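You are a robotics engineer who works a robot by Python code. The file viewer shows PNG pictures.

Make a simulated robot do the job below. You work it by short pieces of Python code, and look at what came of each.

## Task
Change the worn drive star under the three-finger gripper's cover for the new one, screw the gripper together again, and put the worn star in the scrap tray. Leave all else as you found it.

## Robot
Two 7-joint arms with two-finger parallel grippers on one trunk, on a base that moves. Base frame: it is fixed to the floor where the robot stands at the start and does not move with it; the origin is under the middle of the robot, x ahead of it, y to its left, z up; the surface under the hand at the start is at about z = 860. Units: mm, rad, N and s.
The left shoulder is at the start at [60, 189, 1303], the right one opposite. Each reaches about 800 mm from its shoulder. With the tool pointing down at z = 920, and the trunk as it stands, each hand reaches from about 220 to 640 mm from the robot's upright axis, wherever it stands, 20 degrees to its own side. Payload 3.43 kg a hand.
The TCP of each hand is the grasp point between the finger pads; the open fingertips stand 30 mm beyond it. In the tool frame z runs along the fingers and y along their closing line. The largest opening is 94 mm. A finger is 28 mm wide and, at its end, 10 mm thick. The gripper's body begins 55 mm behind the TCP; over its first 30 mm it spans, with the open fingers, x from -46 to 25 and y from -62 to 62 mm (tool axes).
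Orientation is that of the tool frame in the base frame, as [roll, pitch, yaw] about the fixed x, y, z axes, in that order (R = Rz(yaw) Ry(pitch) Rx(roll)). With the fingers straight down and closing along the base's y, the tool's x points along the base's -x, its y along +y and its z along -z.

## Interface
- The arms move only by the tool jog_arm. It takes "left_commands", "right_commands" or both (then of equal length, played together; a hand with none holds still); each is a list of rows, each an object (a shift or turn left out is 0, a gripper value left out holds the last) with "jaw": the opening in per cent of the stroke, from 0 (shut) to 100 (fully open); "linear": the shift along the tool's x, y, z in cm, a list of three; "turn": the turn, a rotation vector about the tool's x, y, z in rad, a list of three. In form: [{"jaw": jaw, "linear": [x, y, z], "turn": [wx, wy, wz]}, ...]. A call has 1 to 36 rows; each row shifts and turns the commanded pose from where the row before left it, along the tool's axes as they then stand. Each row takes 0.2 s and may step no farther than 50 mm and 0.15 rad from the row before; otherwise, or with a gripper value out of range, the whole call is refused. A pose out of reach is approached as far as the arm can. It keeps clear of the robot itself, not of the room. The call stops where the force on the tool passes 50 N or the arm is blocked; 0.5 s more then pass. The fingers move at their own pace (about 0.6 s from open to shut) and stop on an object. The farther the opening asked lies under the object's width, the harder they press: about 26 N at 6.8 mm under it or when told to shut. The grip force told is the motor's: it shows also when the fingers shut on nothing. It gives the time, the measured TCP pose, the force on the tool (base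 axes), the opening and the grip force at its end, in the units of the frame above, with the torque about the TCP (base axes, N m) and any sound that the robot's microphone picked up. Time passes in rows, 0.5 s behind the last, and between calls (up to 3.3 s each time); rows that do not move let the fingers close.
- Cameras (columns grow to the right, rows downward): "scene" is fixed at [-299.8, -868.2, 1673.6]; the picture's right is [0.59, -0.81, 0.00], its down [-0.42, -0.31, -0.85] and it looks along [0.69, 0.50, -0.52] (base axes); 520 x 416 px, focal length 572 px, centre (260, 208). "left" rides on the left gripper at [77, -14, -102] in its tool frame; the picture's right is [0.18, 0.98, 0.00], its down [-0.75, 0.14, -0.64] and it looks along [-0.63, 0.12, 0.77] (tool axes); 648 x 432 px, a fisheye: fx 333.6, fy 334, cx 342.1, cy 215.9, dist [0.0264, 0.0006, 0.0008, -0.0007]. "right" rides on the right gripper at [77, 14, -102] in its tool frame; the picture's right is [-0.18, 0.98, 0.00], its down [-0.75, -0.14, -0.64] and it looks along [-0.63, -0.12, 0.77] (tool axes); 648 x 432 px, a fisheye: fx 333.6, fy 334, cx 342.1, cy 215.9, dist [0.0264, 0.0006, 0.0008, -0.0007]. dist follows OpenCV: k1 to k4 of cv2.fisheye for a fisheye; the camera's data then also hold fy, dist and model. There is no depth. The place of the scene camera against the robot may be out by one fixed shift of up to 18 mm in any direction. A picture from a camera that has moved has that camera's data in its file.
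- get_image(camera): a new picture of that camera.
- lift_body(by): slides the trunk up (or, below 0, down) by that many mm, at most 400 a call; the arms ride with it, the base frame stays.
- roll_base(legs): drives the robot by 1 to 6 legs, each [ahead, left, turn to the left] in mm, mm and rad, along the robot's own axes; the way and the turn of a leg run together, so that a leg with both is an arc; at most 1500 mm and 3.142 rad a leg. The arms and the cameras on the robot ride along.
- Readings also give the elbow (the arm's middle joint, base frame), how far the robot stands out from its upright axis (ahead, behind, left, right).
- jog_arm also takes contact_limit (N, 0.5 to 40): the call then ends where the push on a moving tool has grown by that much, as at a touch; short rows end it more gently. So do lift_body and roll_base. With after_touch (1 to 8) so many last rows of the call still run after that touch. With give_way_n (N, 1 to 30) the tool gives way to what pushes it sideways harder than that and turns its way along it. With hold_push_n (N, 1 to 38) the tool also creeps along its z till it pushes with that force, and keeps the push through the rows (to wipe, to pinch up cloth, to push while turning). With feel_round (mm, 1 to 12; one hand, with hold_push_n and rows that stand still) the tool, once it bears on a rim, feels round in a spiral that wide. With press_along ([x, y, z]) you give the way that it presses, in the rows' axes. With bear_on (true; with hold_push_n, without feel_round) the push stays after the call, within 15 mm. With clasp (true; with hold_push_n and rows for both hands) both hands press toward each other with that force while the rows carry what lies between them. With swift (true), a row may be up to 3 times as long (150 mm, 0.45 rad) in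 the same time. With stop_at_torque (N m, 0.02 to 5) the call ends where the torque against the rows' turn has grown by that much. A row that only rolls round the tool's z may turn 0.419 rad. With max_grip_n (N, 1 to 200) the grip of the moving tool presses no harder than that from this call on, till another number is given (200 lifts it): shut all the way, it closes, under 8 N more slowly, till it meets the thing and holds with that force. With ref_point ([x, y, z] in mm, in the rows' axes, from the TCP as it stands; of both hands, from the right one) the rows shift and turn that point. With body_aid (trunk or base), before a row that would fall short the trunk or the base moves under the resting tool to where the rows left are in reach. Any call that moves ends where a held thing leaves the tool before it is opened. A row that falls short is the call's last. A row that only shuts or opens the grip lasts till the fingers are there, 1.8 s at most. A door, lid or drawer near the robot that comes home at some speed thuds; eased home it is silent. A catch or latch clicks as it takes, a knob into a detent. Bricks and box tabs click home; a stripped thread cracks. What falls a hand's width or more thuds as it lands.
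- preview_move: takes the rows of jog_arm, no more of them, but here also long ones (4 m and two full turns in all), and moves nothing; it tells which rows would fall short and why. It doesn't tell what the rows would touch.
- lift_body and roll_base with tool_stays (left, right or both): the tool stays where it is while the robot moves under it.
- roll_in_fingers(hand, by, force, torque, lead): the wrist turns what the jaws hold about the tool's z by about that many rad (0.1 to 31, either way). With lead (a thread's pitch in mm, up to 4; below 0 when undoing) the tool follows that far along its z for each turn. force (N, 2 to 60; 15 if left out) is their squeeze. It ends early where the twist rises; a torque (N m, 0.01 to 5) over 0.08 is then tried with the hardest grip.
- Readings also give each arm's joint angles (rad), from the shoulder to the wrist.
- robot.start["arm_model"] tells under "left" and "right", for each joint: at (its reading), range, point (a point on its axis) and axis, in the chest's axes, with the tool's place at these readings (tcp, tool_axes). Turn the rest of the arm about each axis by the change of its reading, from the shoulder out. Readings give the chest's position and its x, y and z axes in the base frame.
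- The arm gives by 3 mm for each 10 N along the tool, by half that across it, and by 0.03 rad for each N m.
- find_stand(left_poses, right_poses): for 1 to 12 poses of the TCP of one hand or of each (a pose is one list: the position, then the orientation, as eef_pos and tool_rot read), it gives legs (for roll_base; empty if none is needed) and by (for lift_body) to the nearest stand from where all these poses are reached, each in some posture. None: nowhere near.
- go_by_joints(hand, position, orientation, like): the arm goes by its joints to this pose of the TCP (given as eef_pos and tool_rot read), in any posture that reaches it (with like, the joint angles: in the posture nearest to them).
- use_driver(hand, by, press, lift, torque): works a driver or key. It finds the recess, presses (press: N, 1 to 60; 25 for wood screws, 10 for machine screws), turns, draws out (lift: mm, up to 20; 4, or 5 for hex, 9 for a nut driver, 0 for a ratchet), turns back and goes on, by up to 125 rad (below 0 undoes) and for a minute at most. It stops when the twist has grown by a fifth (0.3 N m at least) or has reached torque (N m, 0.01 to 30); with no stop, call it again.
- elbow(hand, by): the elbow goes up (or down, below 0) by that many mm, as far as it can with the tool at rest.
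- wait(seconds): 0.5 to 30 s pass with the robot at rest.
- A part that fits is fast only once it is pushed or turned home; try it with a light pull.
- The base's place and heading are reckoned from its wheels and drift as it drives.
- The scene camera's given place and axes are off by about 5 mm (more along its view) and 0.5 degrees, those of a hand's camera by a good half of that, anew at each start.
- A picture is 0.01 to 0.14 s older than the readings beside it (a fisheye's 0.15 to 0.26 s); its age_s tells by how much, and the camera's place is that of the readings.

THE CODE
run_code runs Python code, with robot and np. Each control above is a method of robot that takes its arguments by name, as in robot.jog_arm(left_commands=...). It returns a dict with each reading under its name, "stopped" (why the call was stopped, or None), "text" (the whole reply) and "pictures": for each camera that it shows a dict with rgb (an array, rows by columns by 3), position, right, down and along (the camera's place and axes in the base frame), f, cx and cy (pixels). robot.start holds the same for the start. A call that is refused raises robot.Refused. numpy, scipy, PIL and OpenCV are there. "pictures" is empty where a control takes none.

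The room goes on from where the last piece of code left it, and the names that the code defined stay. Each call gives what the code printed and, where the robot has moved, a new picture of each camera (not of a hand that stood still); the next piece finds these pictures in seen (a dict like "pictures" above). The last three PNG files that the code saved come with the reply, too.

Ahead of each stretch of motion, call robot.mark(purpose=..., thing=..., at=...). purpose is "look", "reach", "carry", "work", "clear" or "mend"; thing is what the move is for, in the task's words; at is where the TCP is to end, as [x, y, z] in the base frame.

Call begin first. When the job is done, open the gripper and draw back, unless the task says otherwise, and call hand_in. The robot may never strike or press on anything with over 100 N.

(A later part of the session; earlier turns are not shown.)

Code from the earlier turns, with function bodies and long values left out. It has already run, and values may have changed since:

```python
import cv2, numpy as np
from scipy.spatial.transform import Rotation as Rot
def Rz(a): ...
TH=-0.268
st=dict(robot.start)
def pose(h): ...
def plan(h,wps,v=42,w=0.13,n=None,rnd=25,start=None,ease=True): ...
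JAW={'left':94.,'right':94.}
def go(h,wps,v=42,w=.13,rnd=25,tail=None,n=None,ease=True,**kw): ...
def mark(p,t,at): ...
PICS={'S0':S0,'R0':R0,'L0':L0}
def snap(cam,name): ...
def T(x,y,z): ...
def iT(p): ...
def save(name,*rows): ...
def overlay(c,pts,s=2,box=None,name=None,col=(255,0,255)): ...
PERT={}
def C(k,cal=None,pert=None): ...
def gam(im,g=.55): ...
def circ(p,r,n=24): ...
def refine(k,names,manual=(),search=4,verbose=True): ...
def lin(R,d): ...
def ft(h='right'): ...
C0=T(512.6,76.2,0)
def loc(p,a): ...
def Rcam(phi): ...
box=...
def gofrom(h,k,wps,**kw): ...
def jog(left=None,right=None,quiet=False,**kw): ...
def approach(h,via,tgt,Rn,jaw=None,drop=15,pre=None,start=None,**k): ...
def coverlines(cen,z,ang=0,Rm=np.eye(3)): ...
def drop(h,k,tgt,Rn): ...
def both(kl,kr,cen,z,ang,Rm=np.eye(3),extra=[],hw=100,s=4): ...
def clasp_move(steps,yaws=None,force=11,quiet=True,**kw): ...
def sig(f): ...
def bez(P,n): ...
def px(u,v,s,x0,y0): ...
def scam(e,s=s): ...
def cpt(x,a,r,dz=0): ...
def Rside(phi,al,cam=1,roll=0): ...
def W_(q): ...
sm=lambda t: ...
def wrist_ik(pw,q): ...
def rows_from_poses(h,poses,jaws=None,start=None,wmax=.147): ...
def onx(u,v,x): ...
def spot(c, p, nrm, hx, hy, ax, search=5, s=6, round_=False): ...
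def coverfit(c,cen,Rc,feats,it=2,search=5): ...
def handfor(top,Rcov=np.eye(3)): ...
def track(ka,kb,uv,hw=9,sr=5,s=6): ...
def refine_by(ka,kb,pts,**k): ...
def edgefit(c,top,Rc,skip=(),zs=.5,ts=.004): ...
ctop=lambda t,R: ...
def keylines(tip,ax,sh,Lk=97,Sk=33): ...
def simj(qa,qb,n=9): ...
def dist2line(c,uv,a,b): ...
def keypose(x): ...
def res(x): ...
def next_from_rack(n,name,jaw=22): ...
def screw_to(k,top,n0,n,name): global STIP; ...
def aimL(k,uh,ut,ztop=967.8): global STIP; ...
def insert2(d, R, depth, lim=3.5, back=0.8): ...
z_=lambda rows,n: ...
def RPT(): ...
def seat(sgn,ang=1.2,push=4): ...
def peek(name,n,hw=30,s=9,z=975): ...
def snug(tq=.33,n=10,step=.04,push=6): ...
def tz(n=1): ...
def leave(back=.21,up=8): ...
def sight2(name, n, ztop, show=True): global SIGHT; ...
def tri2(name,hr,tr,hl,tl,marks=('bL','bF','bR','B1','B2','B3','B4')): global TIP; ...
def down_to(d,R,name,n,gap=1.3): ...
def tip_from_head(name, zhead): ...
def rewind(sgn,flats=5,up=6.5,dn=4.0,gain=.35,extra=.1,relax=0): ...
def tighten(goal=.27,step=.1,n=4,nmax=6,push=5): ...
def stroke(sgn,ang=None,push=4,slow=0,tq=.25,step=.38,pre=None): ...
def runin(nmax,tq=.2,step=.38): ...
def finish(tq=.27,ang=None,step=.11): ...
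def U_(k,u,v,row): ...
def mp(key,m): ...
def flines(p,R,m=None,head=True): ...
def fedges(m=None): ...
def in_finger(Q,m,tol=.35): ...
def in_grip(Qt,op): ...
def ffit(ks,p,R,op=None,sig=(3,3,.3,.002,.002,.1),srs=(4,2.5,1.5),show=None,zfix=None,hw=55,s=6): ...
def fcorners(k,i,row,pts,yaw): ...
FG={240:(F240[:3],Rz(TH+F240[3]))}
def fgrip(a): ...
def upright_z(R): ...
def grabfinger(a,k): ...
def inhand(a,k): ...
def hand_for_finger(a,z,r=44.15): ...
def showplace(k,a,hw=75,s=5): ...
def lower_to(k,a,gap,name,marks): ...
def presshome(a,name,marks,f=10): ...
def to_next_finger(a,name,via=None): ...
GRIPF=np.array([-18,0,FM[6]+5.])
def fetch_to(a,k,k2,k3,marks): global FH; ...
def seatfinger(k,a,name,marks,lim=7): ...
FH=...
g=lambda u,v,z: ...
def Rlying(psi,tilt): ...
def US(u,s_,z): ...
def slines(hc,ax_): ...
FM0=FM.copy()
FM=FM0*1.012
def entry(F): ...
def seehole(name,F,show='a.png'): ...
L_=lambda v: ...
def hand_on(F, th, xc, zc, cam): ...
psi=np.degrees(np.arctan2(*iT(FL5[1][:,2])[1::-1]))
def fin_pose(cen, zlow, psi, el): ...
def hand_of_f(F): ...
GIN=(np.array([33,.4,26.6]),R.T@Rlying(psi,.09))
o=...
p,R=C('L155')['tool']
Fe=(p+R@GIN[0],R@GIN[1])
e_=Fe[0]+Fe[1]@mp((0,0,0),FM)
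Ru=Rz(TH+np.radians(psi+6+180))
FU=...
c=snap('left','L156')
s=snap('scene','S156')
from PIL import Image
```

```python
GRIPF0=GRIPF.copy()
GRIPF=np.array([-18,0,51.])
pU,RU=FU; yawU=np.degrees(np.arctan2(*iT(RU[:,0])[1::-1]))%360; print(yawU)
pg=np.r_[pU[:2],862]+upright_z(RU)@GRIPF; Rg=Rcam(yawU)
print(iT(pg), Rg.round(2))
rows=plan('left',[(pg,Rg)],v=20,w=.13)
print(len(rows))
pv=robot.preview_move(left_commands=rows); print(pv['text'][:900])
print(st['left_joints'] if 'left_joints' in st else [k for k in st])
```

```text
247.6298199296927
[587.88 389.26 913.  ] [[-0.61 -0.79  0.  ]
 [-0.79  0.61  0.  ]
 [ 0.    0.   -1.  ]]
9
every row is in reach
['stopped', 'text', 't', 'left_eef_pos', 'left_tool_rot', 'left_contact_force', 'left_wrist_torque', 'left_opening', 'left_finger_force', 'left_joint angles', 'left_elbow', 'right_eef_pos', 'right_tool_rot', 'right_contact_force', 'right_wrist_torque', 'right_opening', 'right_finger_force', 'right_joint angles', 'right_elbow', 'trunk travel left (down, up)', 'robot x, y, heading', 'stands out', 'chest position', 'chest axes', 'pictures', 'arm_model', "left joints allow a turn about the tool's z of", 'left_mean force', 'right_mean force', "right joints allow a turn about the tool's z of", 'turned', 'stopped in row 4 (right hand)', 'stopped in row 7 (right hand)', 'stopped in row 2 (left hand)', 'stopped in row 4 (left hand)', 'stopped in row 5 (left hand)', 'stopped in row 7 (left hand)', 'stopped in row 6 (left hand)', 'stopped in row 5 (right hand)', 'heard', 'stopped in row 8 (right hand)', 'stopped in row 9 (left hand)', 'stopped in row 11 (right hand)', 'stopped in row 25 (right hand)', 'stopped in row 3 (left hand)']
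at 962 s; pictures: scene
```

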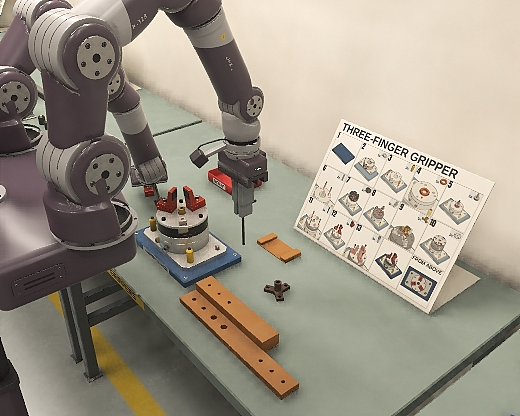

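```python
mark('mend','third finger',pg)
pl,Rl=pose('left')
Rmid=Rl@Rot.from_rotvec(Rot.from_matrix(Rl.T@Rg).as_rotvec()*.4).as_matrix()
rows=plan('left',[(pl+(pg-pl)*.4+[0,0,2],Rmid,52),(pg+[0,0,1],Rg,52)],v=20,w=.115,rnd=3)+[{}]
o=jog(left=rows,quiet=True); print(o['stopped'],st['left_joint angles']); ft('left')
snap('left','L157')
FM=FM0.copy()
p1,R1=ffit(['L157'],np.r_[pU[:2],862],upright_z(RU),op={'L157':st['left_opening']},sig=(4,4,.7,.004,.004,.05),srs=(6,4,2,1.5),show='a.png',hw=85,s=5)
pt,Rt=C('L157')['tool']; print(Rt.T@(p1-pt))
```

```text
e l [-0.37  0.64 -2.5 ] [ 3. -0.  6.]
None [0.497, 1.304, -0.093, 1.637, -0.002, 0.29, 0.695]
   F tool [ 0.25 -0.82 -0.5 ] T tool [ 0.02  0.03 -0.  ] q7 0.695 z 911.3 open 52.4
  n [124] med 0.24 at [580.64 370.2  861.42] yaw -112.3 lean [ 0. -4.]
[19.86 -0.64 50.11]
at 964 s; pictures: scene, left, a.png
```

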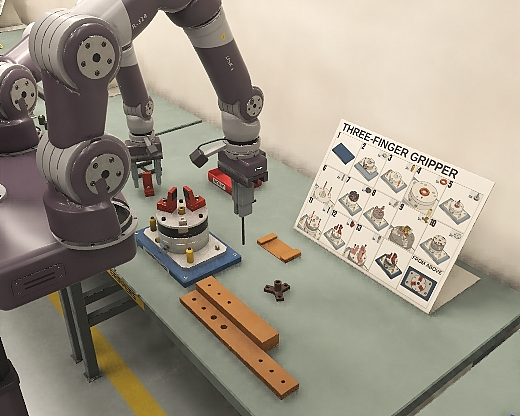

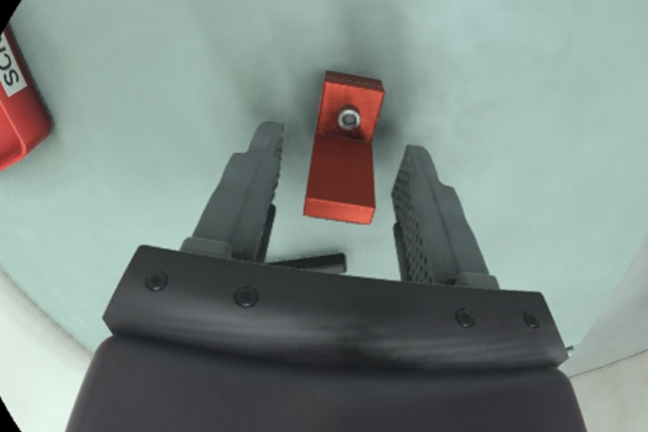

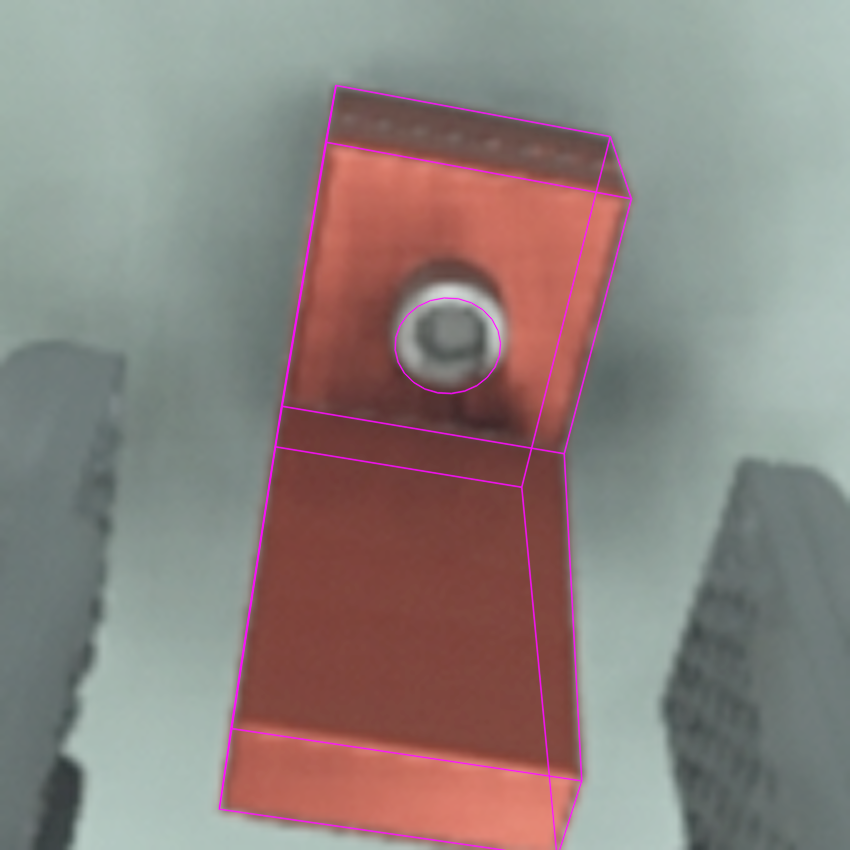

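```python
ks=[k for k in PICS if k.startswith('L1') and len(k)==4 and 115<=int(k[1:])<=157]
ims=[]
for k in ks:
    im=Image.fromarray(PICS[k]['rgb'][30:230,250:450]).resize((200,200))
    from PIL import ImageDraw
    ImageDraw.Draw(im).text((2,2),k,fill=(255,255,0)); ims.append(np.array(im))
n=len(ims); W_=8; H_=(n+W_-1)//W_
M=np.zeros((H_*200,W_*200,3),np.uint8)
for i,im in enumerate(ims): M[i//W_*200:(i//W_+1)*200,i%W_*200:(i%W_+1)*200]=im
Image.fromarray(M).save('a.png')
```

```text
at 964 s; pictures: a.png
```

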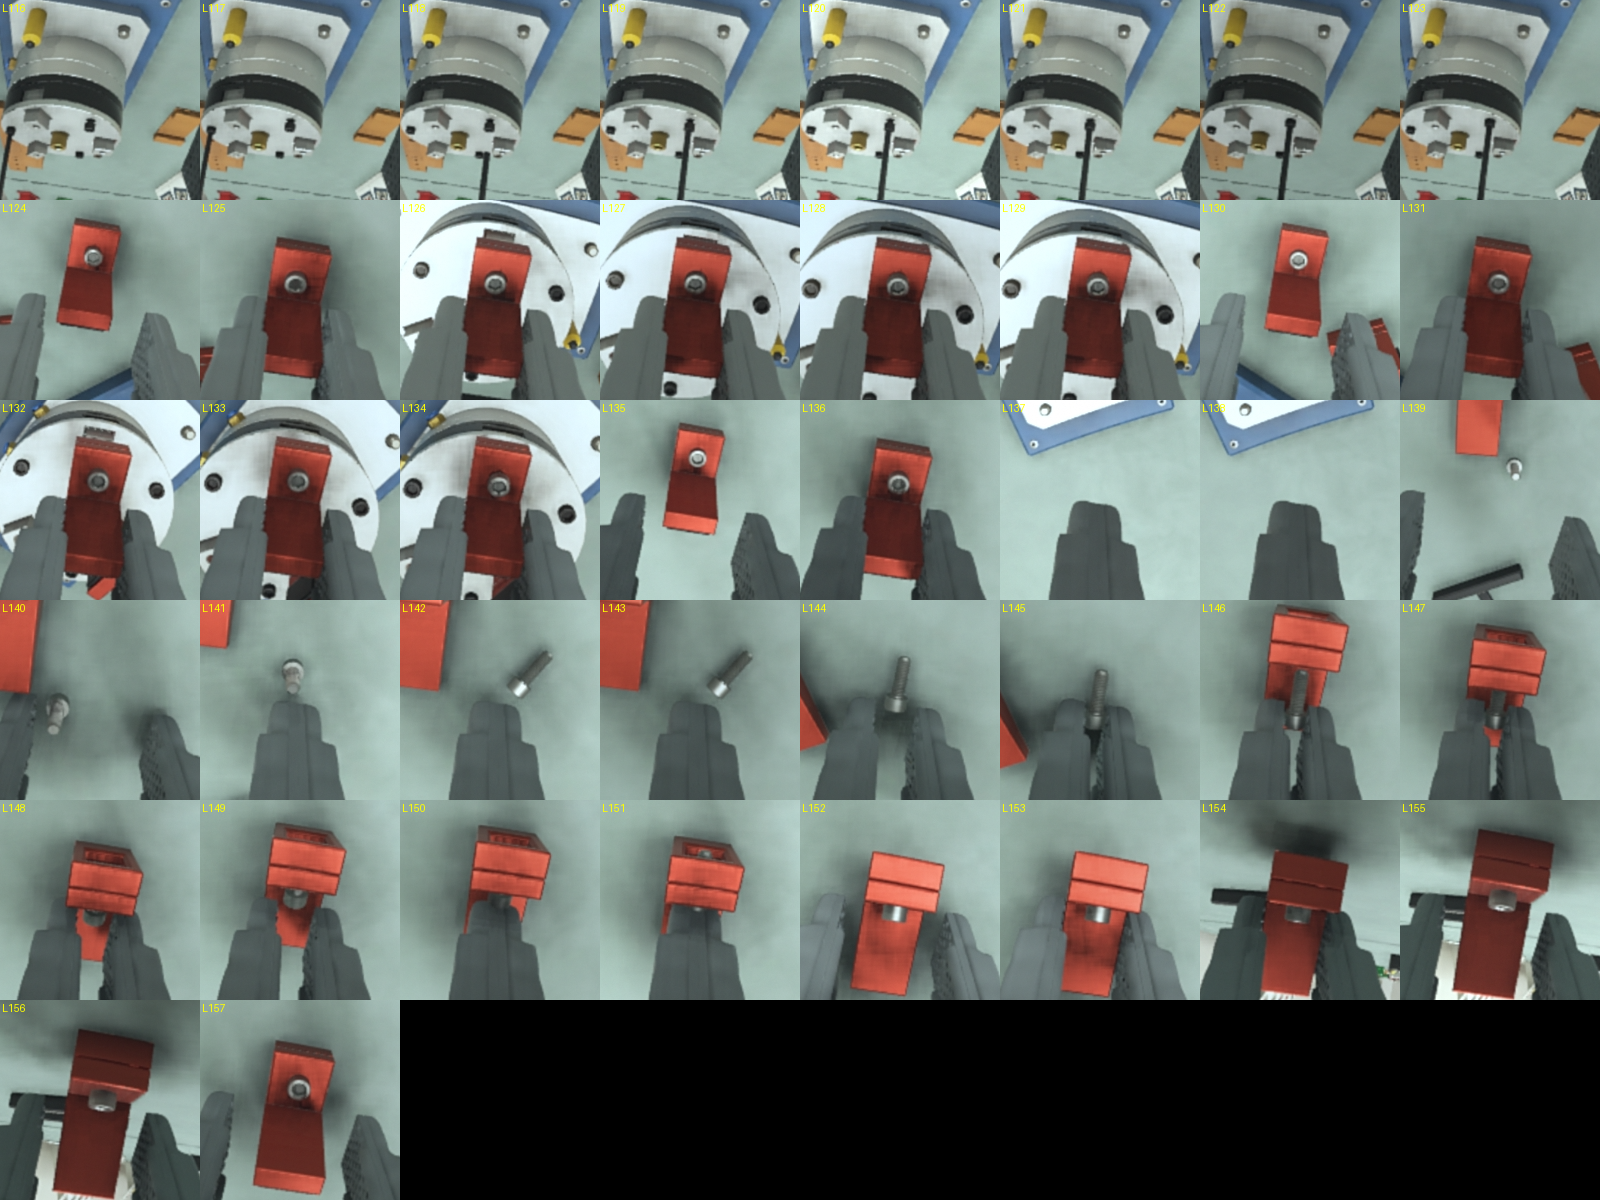

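```python
pa,Ra=ffit(['L135'],FG[240][0],FG[240][1],op={'L135':60},sig=(4,4,.7,.004,.004,.05),srs=(4,2,1.5),show='a.png',hw=60,s=6)
pb,Rb=ffit(['L130'],FG[120][0],FG[120][1],op={'L130':60},sig=(4,4,.7,.004,.004,.05),srs=(4,2,1.5),show='b.png',hw=60,s=6)
save('c.png',gam(overlay(C('L156'),flines(FU[0],FU[1],FM0*1.012),5,(280,40,430,240)),.7))
```

```text
n [126] med 0.37 at [515.95 263.86 862.15] yaw -119.7 lean [ 1. -3.]
  n [127] med 0.23 at [444.53 292.23 863.29] yaw 120.3 lean [-2.  3.]
at 964 s; pictures: a.png, b.png, c.png
```

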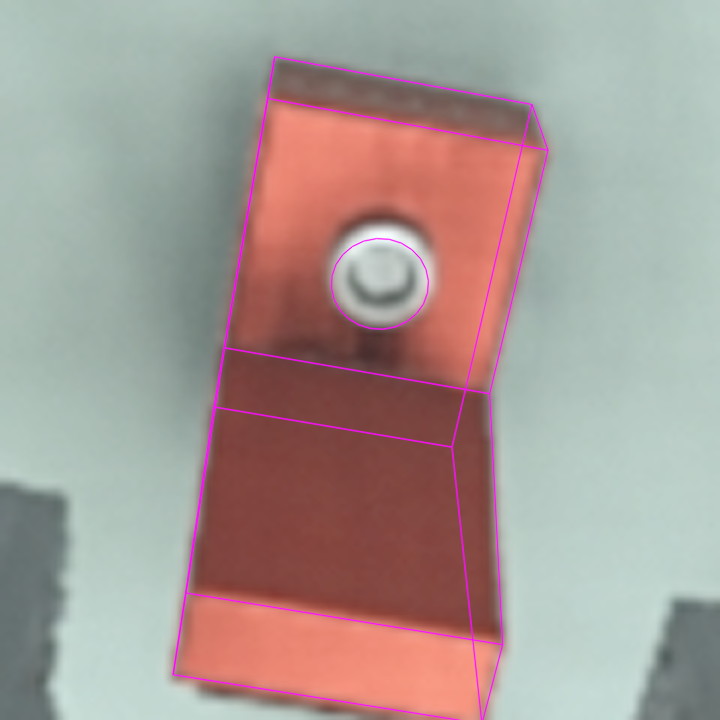

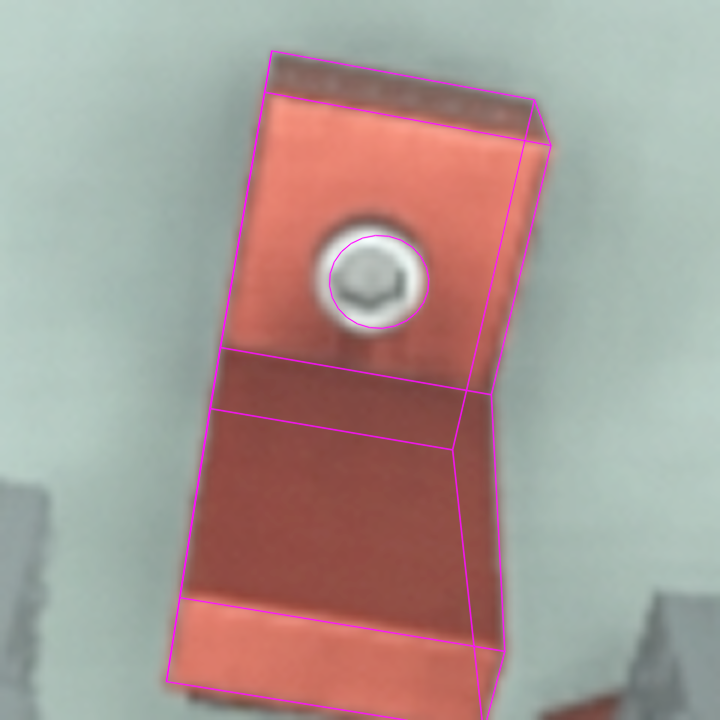

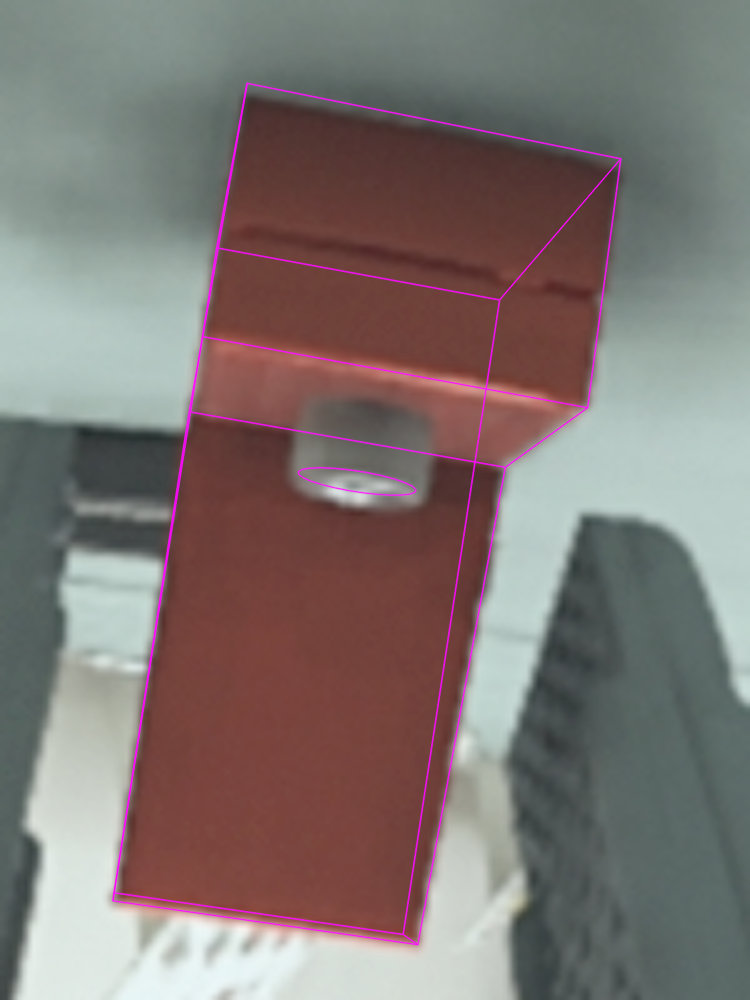

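```python
FG[240]=(p1,R1)
mark('reach','third finger',pg)
d=Rt.T@(p1-pt)-[18,0,50.1]
o=jog(left=[{'linear':[float(d[0]/10),float(d[1]/10),0],'jaw':33/.94},{},{'jaw':0},{},{}],quiet=True); ft('left'); print(st['left_opening'],st['left_finger_force'])
snap('left','L158')
FH=inhand(240,'L158')
```

```text
e l [ 2.04  1.79 -0.7 ] [-1.  2.  7.]
   F tool [-0.8   0.11 -0.3 ] T tool [0.02 0.01 0.01] q7 0.698 z 913.1 open 25.6
25.6 25.8
  n [64] med 0.25 at [582.3  371.72 862.41] yaw -112.2 lean [ 0. -0.]
in hand [17.25 -0.14 51.1 ] [-1. -2.  0.]
at 966 s; pictures: scene, left, a.png
```

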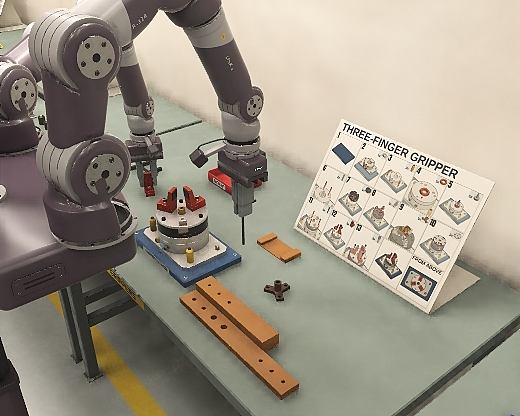

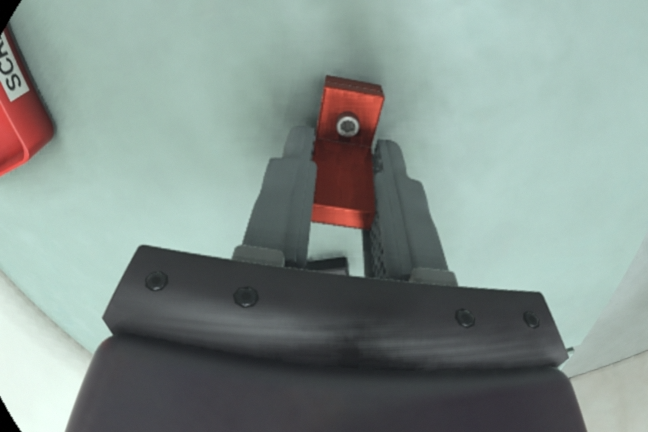

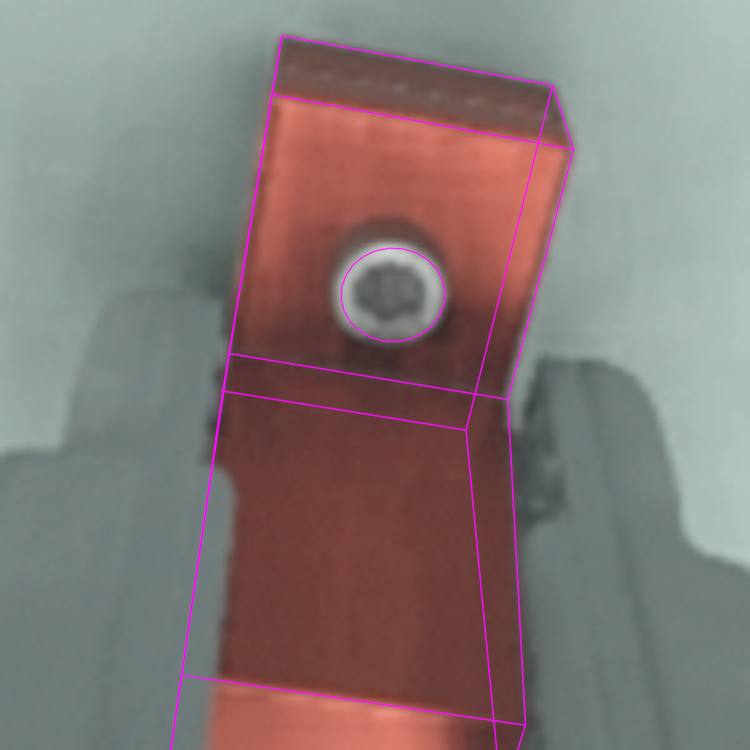

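```python
FH=(FH[0]-[.3,0,0],FH[1])
ptg,Rtg=hand_for_finger(240,1000); print(iT(ptg))
pl,Rl=pose('left')
pre=[lin(Rl,[0,0,4]),lin(Rl,[0,0,9]),lin(Rl,[0,0,16])]
p_=pl+[0,0,29]
wps=[(T(575,340,1040),Rl),(T(535,200,1112),Rtg),(np.r_[ptg[:2],1108],Rtg),(ptg,Rtg)]
rows=pre+plan('left',wps,v=30,rnd=25,start=(p_,Rl))+[{}]
print(len(rows)); pv=robot.preview_move(left_commands=rows); print(pv['text'][:600])
P=pl.copy();R=Rl.copy()
for r_ in rows:
    P=P+R@np.array(r_.get('linear',[0,0,0]))*10; R=R@Rot.from_rotvec(r_.get('turn',[0,0,0])).as_matrix(); print(iT(P).round(),end=' ')
if 'every row' in pv['text']:
    mark('carry','third finger',ptg)
    o=jog(left=rows,quiet=True); print(o['stopped'],st['left_opening']); ft('left')
    snap('left','L159'); refine('L159',['B1','B3','hN','hR'],search=5); showplace('L159',240)
```

```text
[ 498.88   52.71 1051.1 ]
22
every row is in reach
[590. 388. 917.] [590. 388. 926.] [590. 388. 942.] [588. 381. 956.] [584. 369. 981.] [ 580.  357. 1006.] [ 576.  343. 1031.] [ 570.  322. 1049.] [ 563.  298. 1062.] [ 556.  274. 1074.] [ 549.  250. 1086.] [ 542.  225. 1099.] [ 535.  200. 1109.] [ 528.  173. 1111.] [ 522.  146. 1111.] [ 515.  118. 1110.] [ 508.   91. 1109.] [ 502.   64. 1106.] [ 499.   53. 1082.] [ 499.   53. 1061.] [ 499.   53. 1051.] [ 499.   53. 1051.]    e l [-0.55  2.02 -2.36] [-3.  5.  2.]
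None 25.6
   F tool [-0.14  0.43 -0.1 ] T tool [-0.01 -0.01 -0.  ] q7 1.47 z 1048.8 open 25.6
L159 B1 [0.9  0.38] 40 True; L159 B3 [0.93 2.07] 41 True; L159 hN [ 0.83 -0.47] 101 True; L159 hR [0.05 0.88] 129 True; 
L159 pert [-0.94 -0.73  1.41] [-0.83  1.51 -1.49] res [[0.0, -0.3], [0.1, -1.0], [0.3, 1.0], [-0.5, -0.1]]
finger vs boss r,t,z [ 3.3  -4.74 19.52] yaw -360.42 lean [3. 1.]
at 971 s; pictures: scene, left, a.png
```

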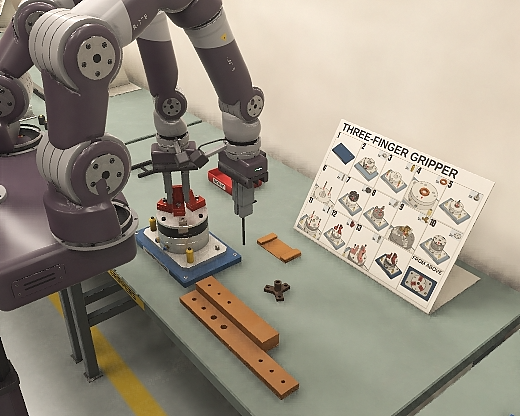

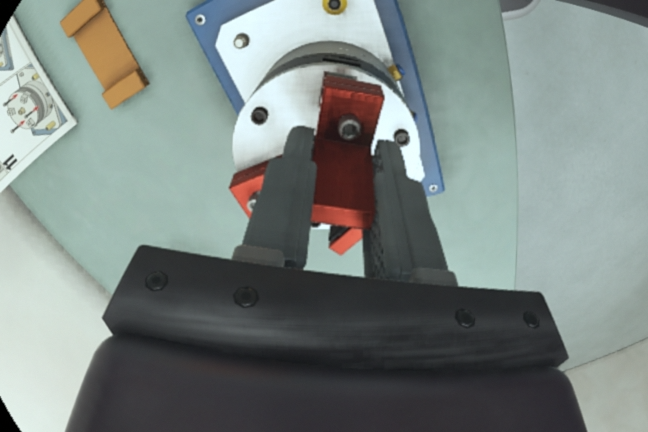

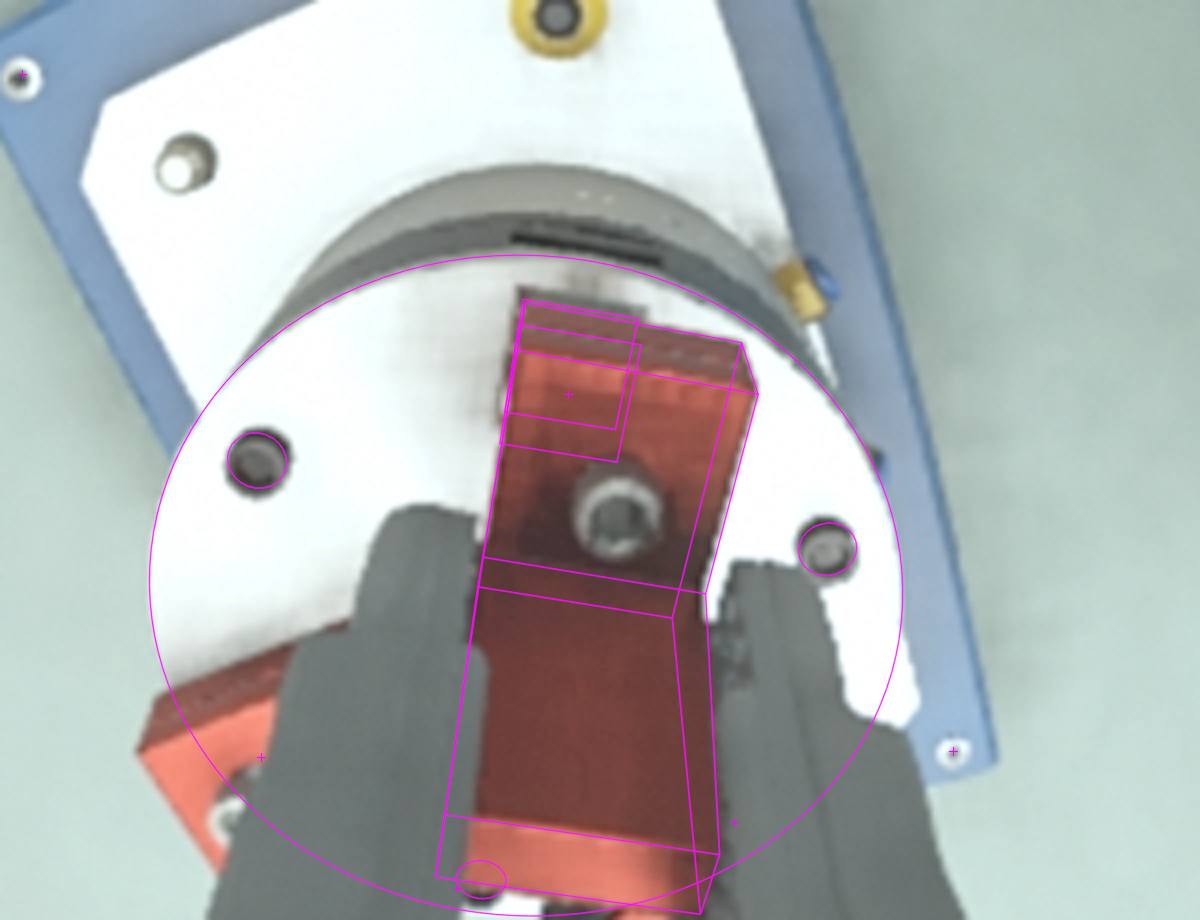

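```python
mk240=['B1','B3','hN','hR']
lower_to('L159',240,3,'L160',mk240); ft('left')
```

```text
e l [-0.25  1.79  0.13] [-2.  4.  2.]
L160 B1 [ 0.65 -3.86] 35 False; L160 B3 [-0.61  0.62] 42 True; L160 hN [ 0.66 -3.36] 119 True; L160 hR [-1.61 -1.5 ] 124 True; 
L160 pert [-0.21  0.33  4.66] [ 0.37  1.47 -1.95] res [[0.4, -0.8], [0.2, 0.6], [-0.5, 0.0]]
finger vs boss r,t,z [-1.18  0.07  7.79] yaw -360.39 lean [4. 0.]
   F tool [ 0.7  -0.43  0.4 ] T tool [-0.01  0.02  0.  ] q7 1.461 z 1034.8 open 25.6
at 972 s; pictures: scene, left, a.png
```

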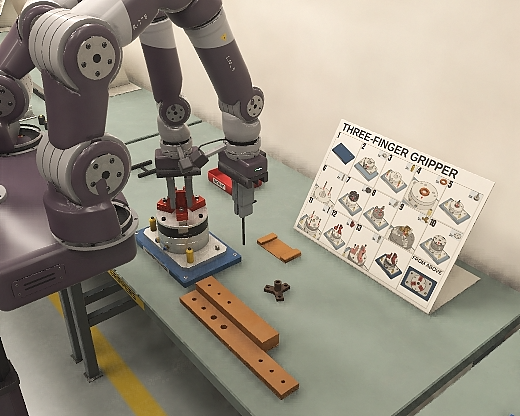

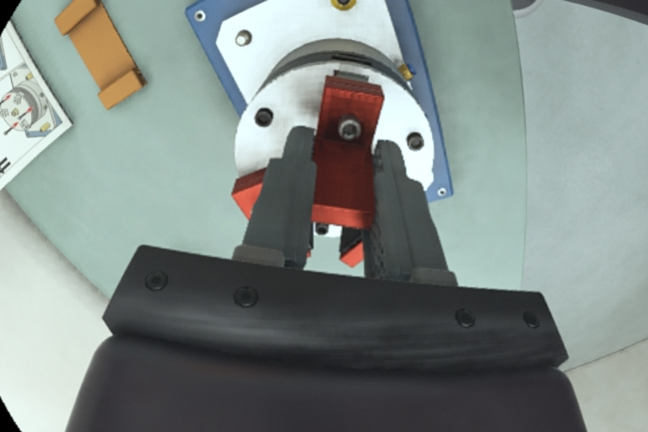

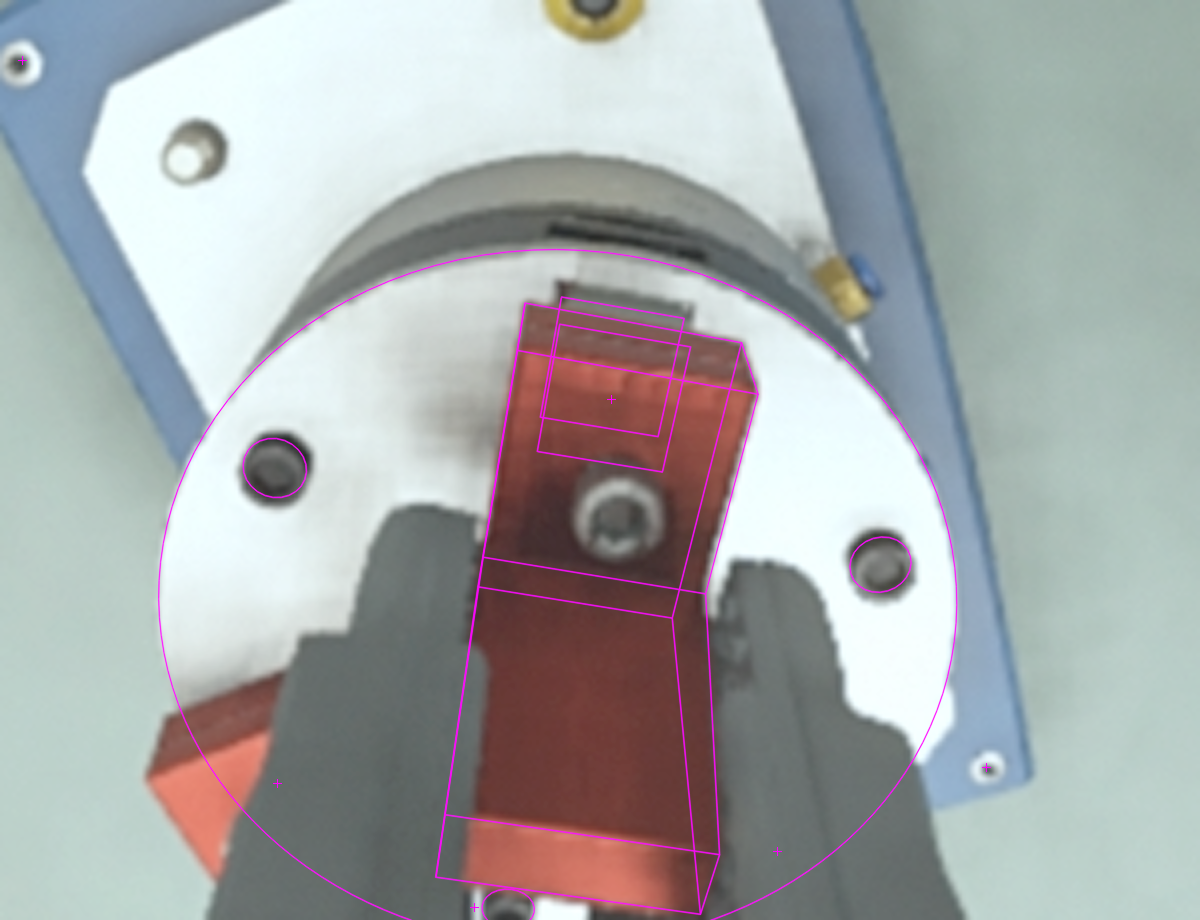

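```python
snap('left','L161'); refine('L161',['B1','B3','hN','hR','hL'],search=6); showplace('L161',240); print(C('L161')['tool'][0],pose('left')[0])
for k in['L127','L133','L128','L134']:
    if k in PERT: print(k,PERT[k][:3],PERT[k][3:]*1000)
```

```text
L161 B1 [ 0.68 -3.98] 36 True; L161 B3 [-0.61  0.63] 43 True; L161 hN [ 0.66 -3.36] 121 True; L161 hR [-1.62 -1.51] 128 True; L161 hL [-0.89 -1.97] 96 True; 
L161 pert [-0.08  0.34  4.09] [ 0.18  1.77 -2.07] res [[0.1, 0.2], [0.2, -0.7], [0.6, 0.9], [-0.6, 0.3], [-0.2, -1.8]]
finger vs boss r,t,z [-1.27  0.15  7.23] yaw -360.4 lean [4. 1.]
[ 496.37  -80.49 1038.26] [ 496.3  -80.6 1034.8]
L127 [-0.46 -0.85  2.02] [-0.86  0.71  0.07]
L133 [ 1.14 -1.1   0.77] [-0.46  0.79  0.29]
L128 [-0.3  -0.57  0.46] [-1.76  0.08  0.17]
L134 [ 0.14 -1.16  0.85] [-0.1   1.04  0.06]
at 972 s; pictures: a.png
```

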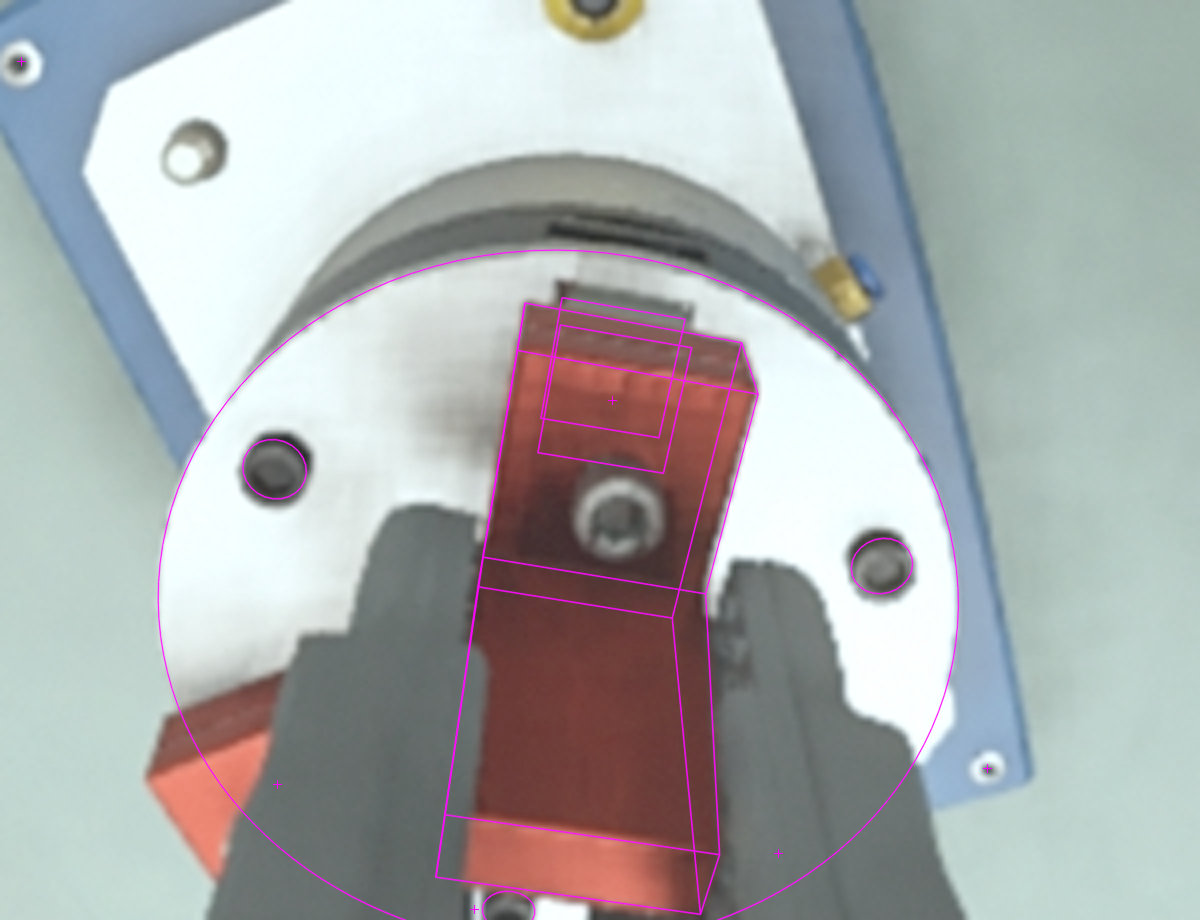

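```python
mk240=['B1','B3','hN','hR','hL']
seatfinger('L161',240,'L162',mk240); print(PERT['L162'])
```

```text
stopped in row 4 (left hand):  went 1.0 of 14.2 []
   F tool [-0.42  0.43 -0.  ] T tool [-0.04  0.01 -0.01] q7 1.461 z 1033.8 open 25.6
finger vs boss r,t,z [-1.25  0.41  2.73] yaw -360.41 lean [2. 1.]
[-0.4   0.84  0.68 -0.    0.   -0.  ]
at 973 s; pictures: scene, a.png
```

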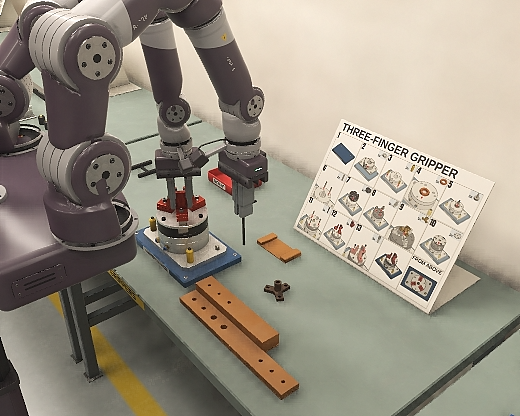

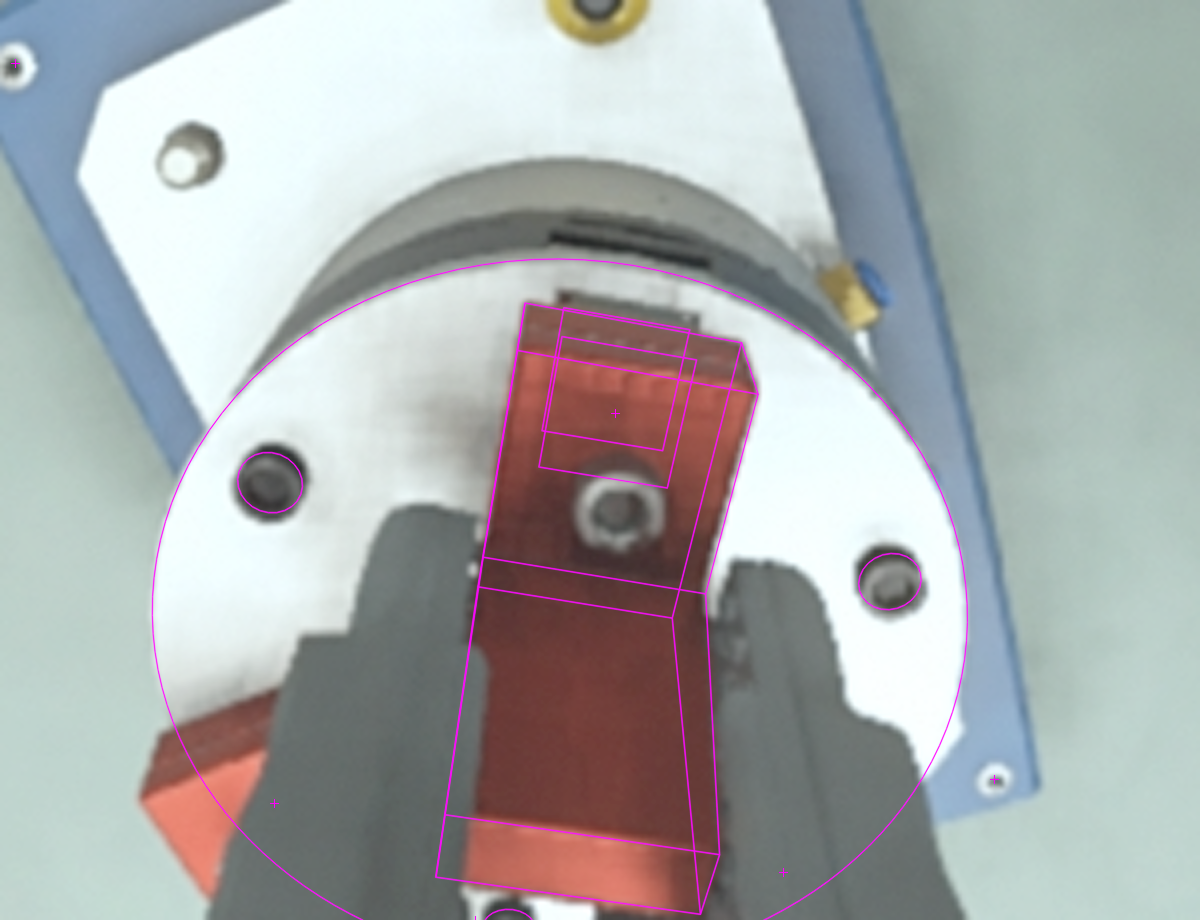

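```python
print(st['text'][:700])
FHs=FH
ims=[]
for k,a in(('L127',0),('L128',0),('L133',120),('L134',120),('L162',240)):
    c=C(k); pt,Rt=c['tool']
    fh=FHs[0] if k=='L162' else np.array([17.5,-.1,61.3])
    print(k,(loc(pt+Rt@fh,a)-[44.15,0,980]).round(2))
    L_=[box(a,35.65,52.65,8,967.8),circ(C0+[0,0,967.8],59.6,120)]
    im=gam(overlay(c,L_,8,(315,45,395,105)),.7); ims.append(np.array(im))
M=np.vstack([np.hstack(ims[:2]),np.hstack(ims[2:4]),np.hstack([ims[4],ims[4]*0])]); Image.fromarray(M).save('a.png')
```

```text
t: 972.9
left_eef_pos: [496.5, -81.4, 1033.8]
left_tool_rot: [3.14, -0.002, -2.367]
left_contact_force: [0.0, 0.6, 0.0]
left_wrist_torque: [0.02, 0.04, 0.01]
left_opening: 25.6
left_finger_force: 26.2
left_joint angles: [-0.424, 0.74, 0.084, 2.183, 0.016, 0.133, 1.461]
left_elbow: [442.5, -33.8, 1501.6]
right_eef_pos: [461.1, -284.9, 1103.5]
right_tool_rot: [3.136, 0.003, 2.878]
right_contact_force: [0.3, -0.1, -0.5]
right_wrist_torque: [-0.01, 0.0, -0.02]
right_opening: 4.5
right_finger_force: 25.5
right_joint angles: [-0.126, 0.103, 0.768, 1.805, 0.012, 0.461, 0.101]
right_elbow: [306.9, -260.6, 1538.5]
left joints allow a turn about the tool's z of: [4.538, -1.571]
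trunk travel left (down
L127 [-1.12 -0.56  4.29]
L128 [-0.62 -0.36 -6.62]
L133 [-0.27 -1.47  3.03]
L134 [-1.42  0.18 -6.85]
L162 [-1.25  0.41  2.73]
at 973 s; pictures: a.png
```

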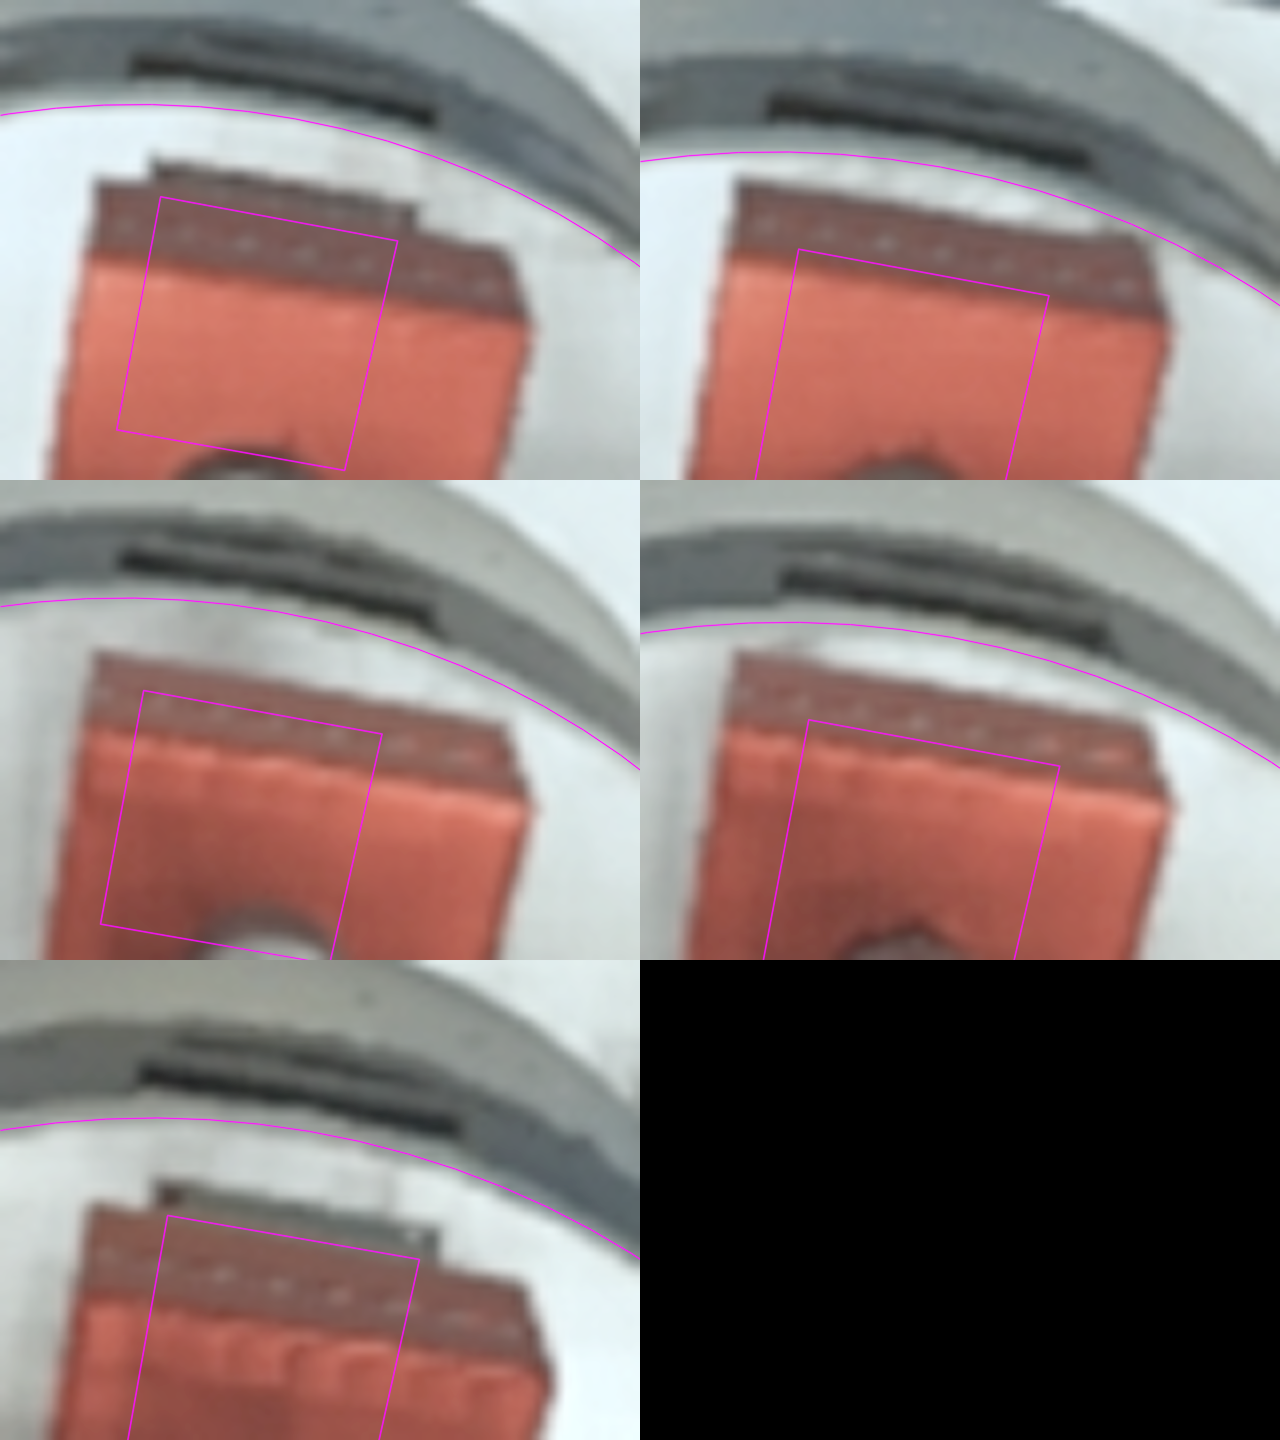

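```python
mark('work','third finger',pose('left')[0]-[0,0,9])
z0=pose('left')[0][2]
o=jog(left=[{}]*3,hold_push_n=7,feel_round=2.5,quiet=True); print(o['stopped']); print([l for l in o['text'].split('\n') if not l.startswith(('left_','right_','chest','stands','trunk'))]); ft('left')
snap('left','L163'); refine('L163',mk240,search=6); showplace('L163',240)
```

```text
stopped in row 3 (left hand): it sank and bears again, or is held from two sides; the commanded pose is now the measured one
['t: 977.4', "left joints allow a turn about the tool's z of: [4.363, -1.571]", 'the left tool went since the first touch: [-0.3, -1.0, -9.9]', 'robot x, y, heading: [144.1, -40.8, -0.275]', 'stopped in row 3 (left hand): it sank and bears again, or is held from two sides; the commanded pose is now the measured one']
   F tool [-0.55  1.14 -0.2 ] T tool [-0.04  0.01  0.02] q7 1.407 z 1023.1 open 25.6
L163 B1 [ 0.27 -1.17] 30 True; L163 B3 [0.31 0.4 ] 41 True; L163 hN [-0.25 -2.29] 111 True; L163 hR [-0.33  0.12] 111 True; L163 hL [-2.18 -3.44] 104 True; 
L163 pert [ 0.06 -0.08  1.63] [ 0.81  1.63 -3.1 ] res [[0.2, -0.5], [0.5, -0.3], [-0.1, 2.0], [-0.0, -1.0], [-0.6, 2.8]]
finger vs boss r,t,z [ 0.81  0.19 -6.73] yaw -360.64 lean [10.  3.]
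at 977 s; pictures: scene, left, a.png
```

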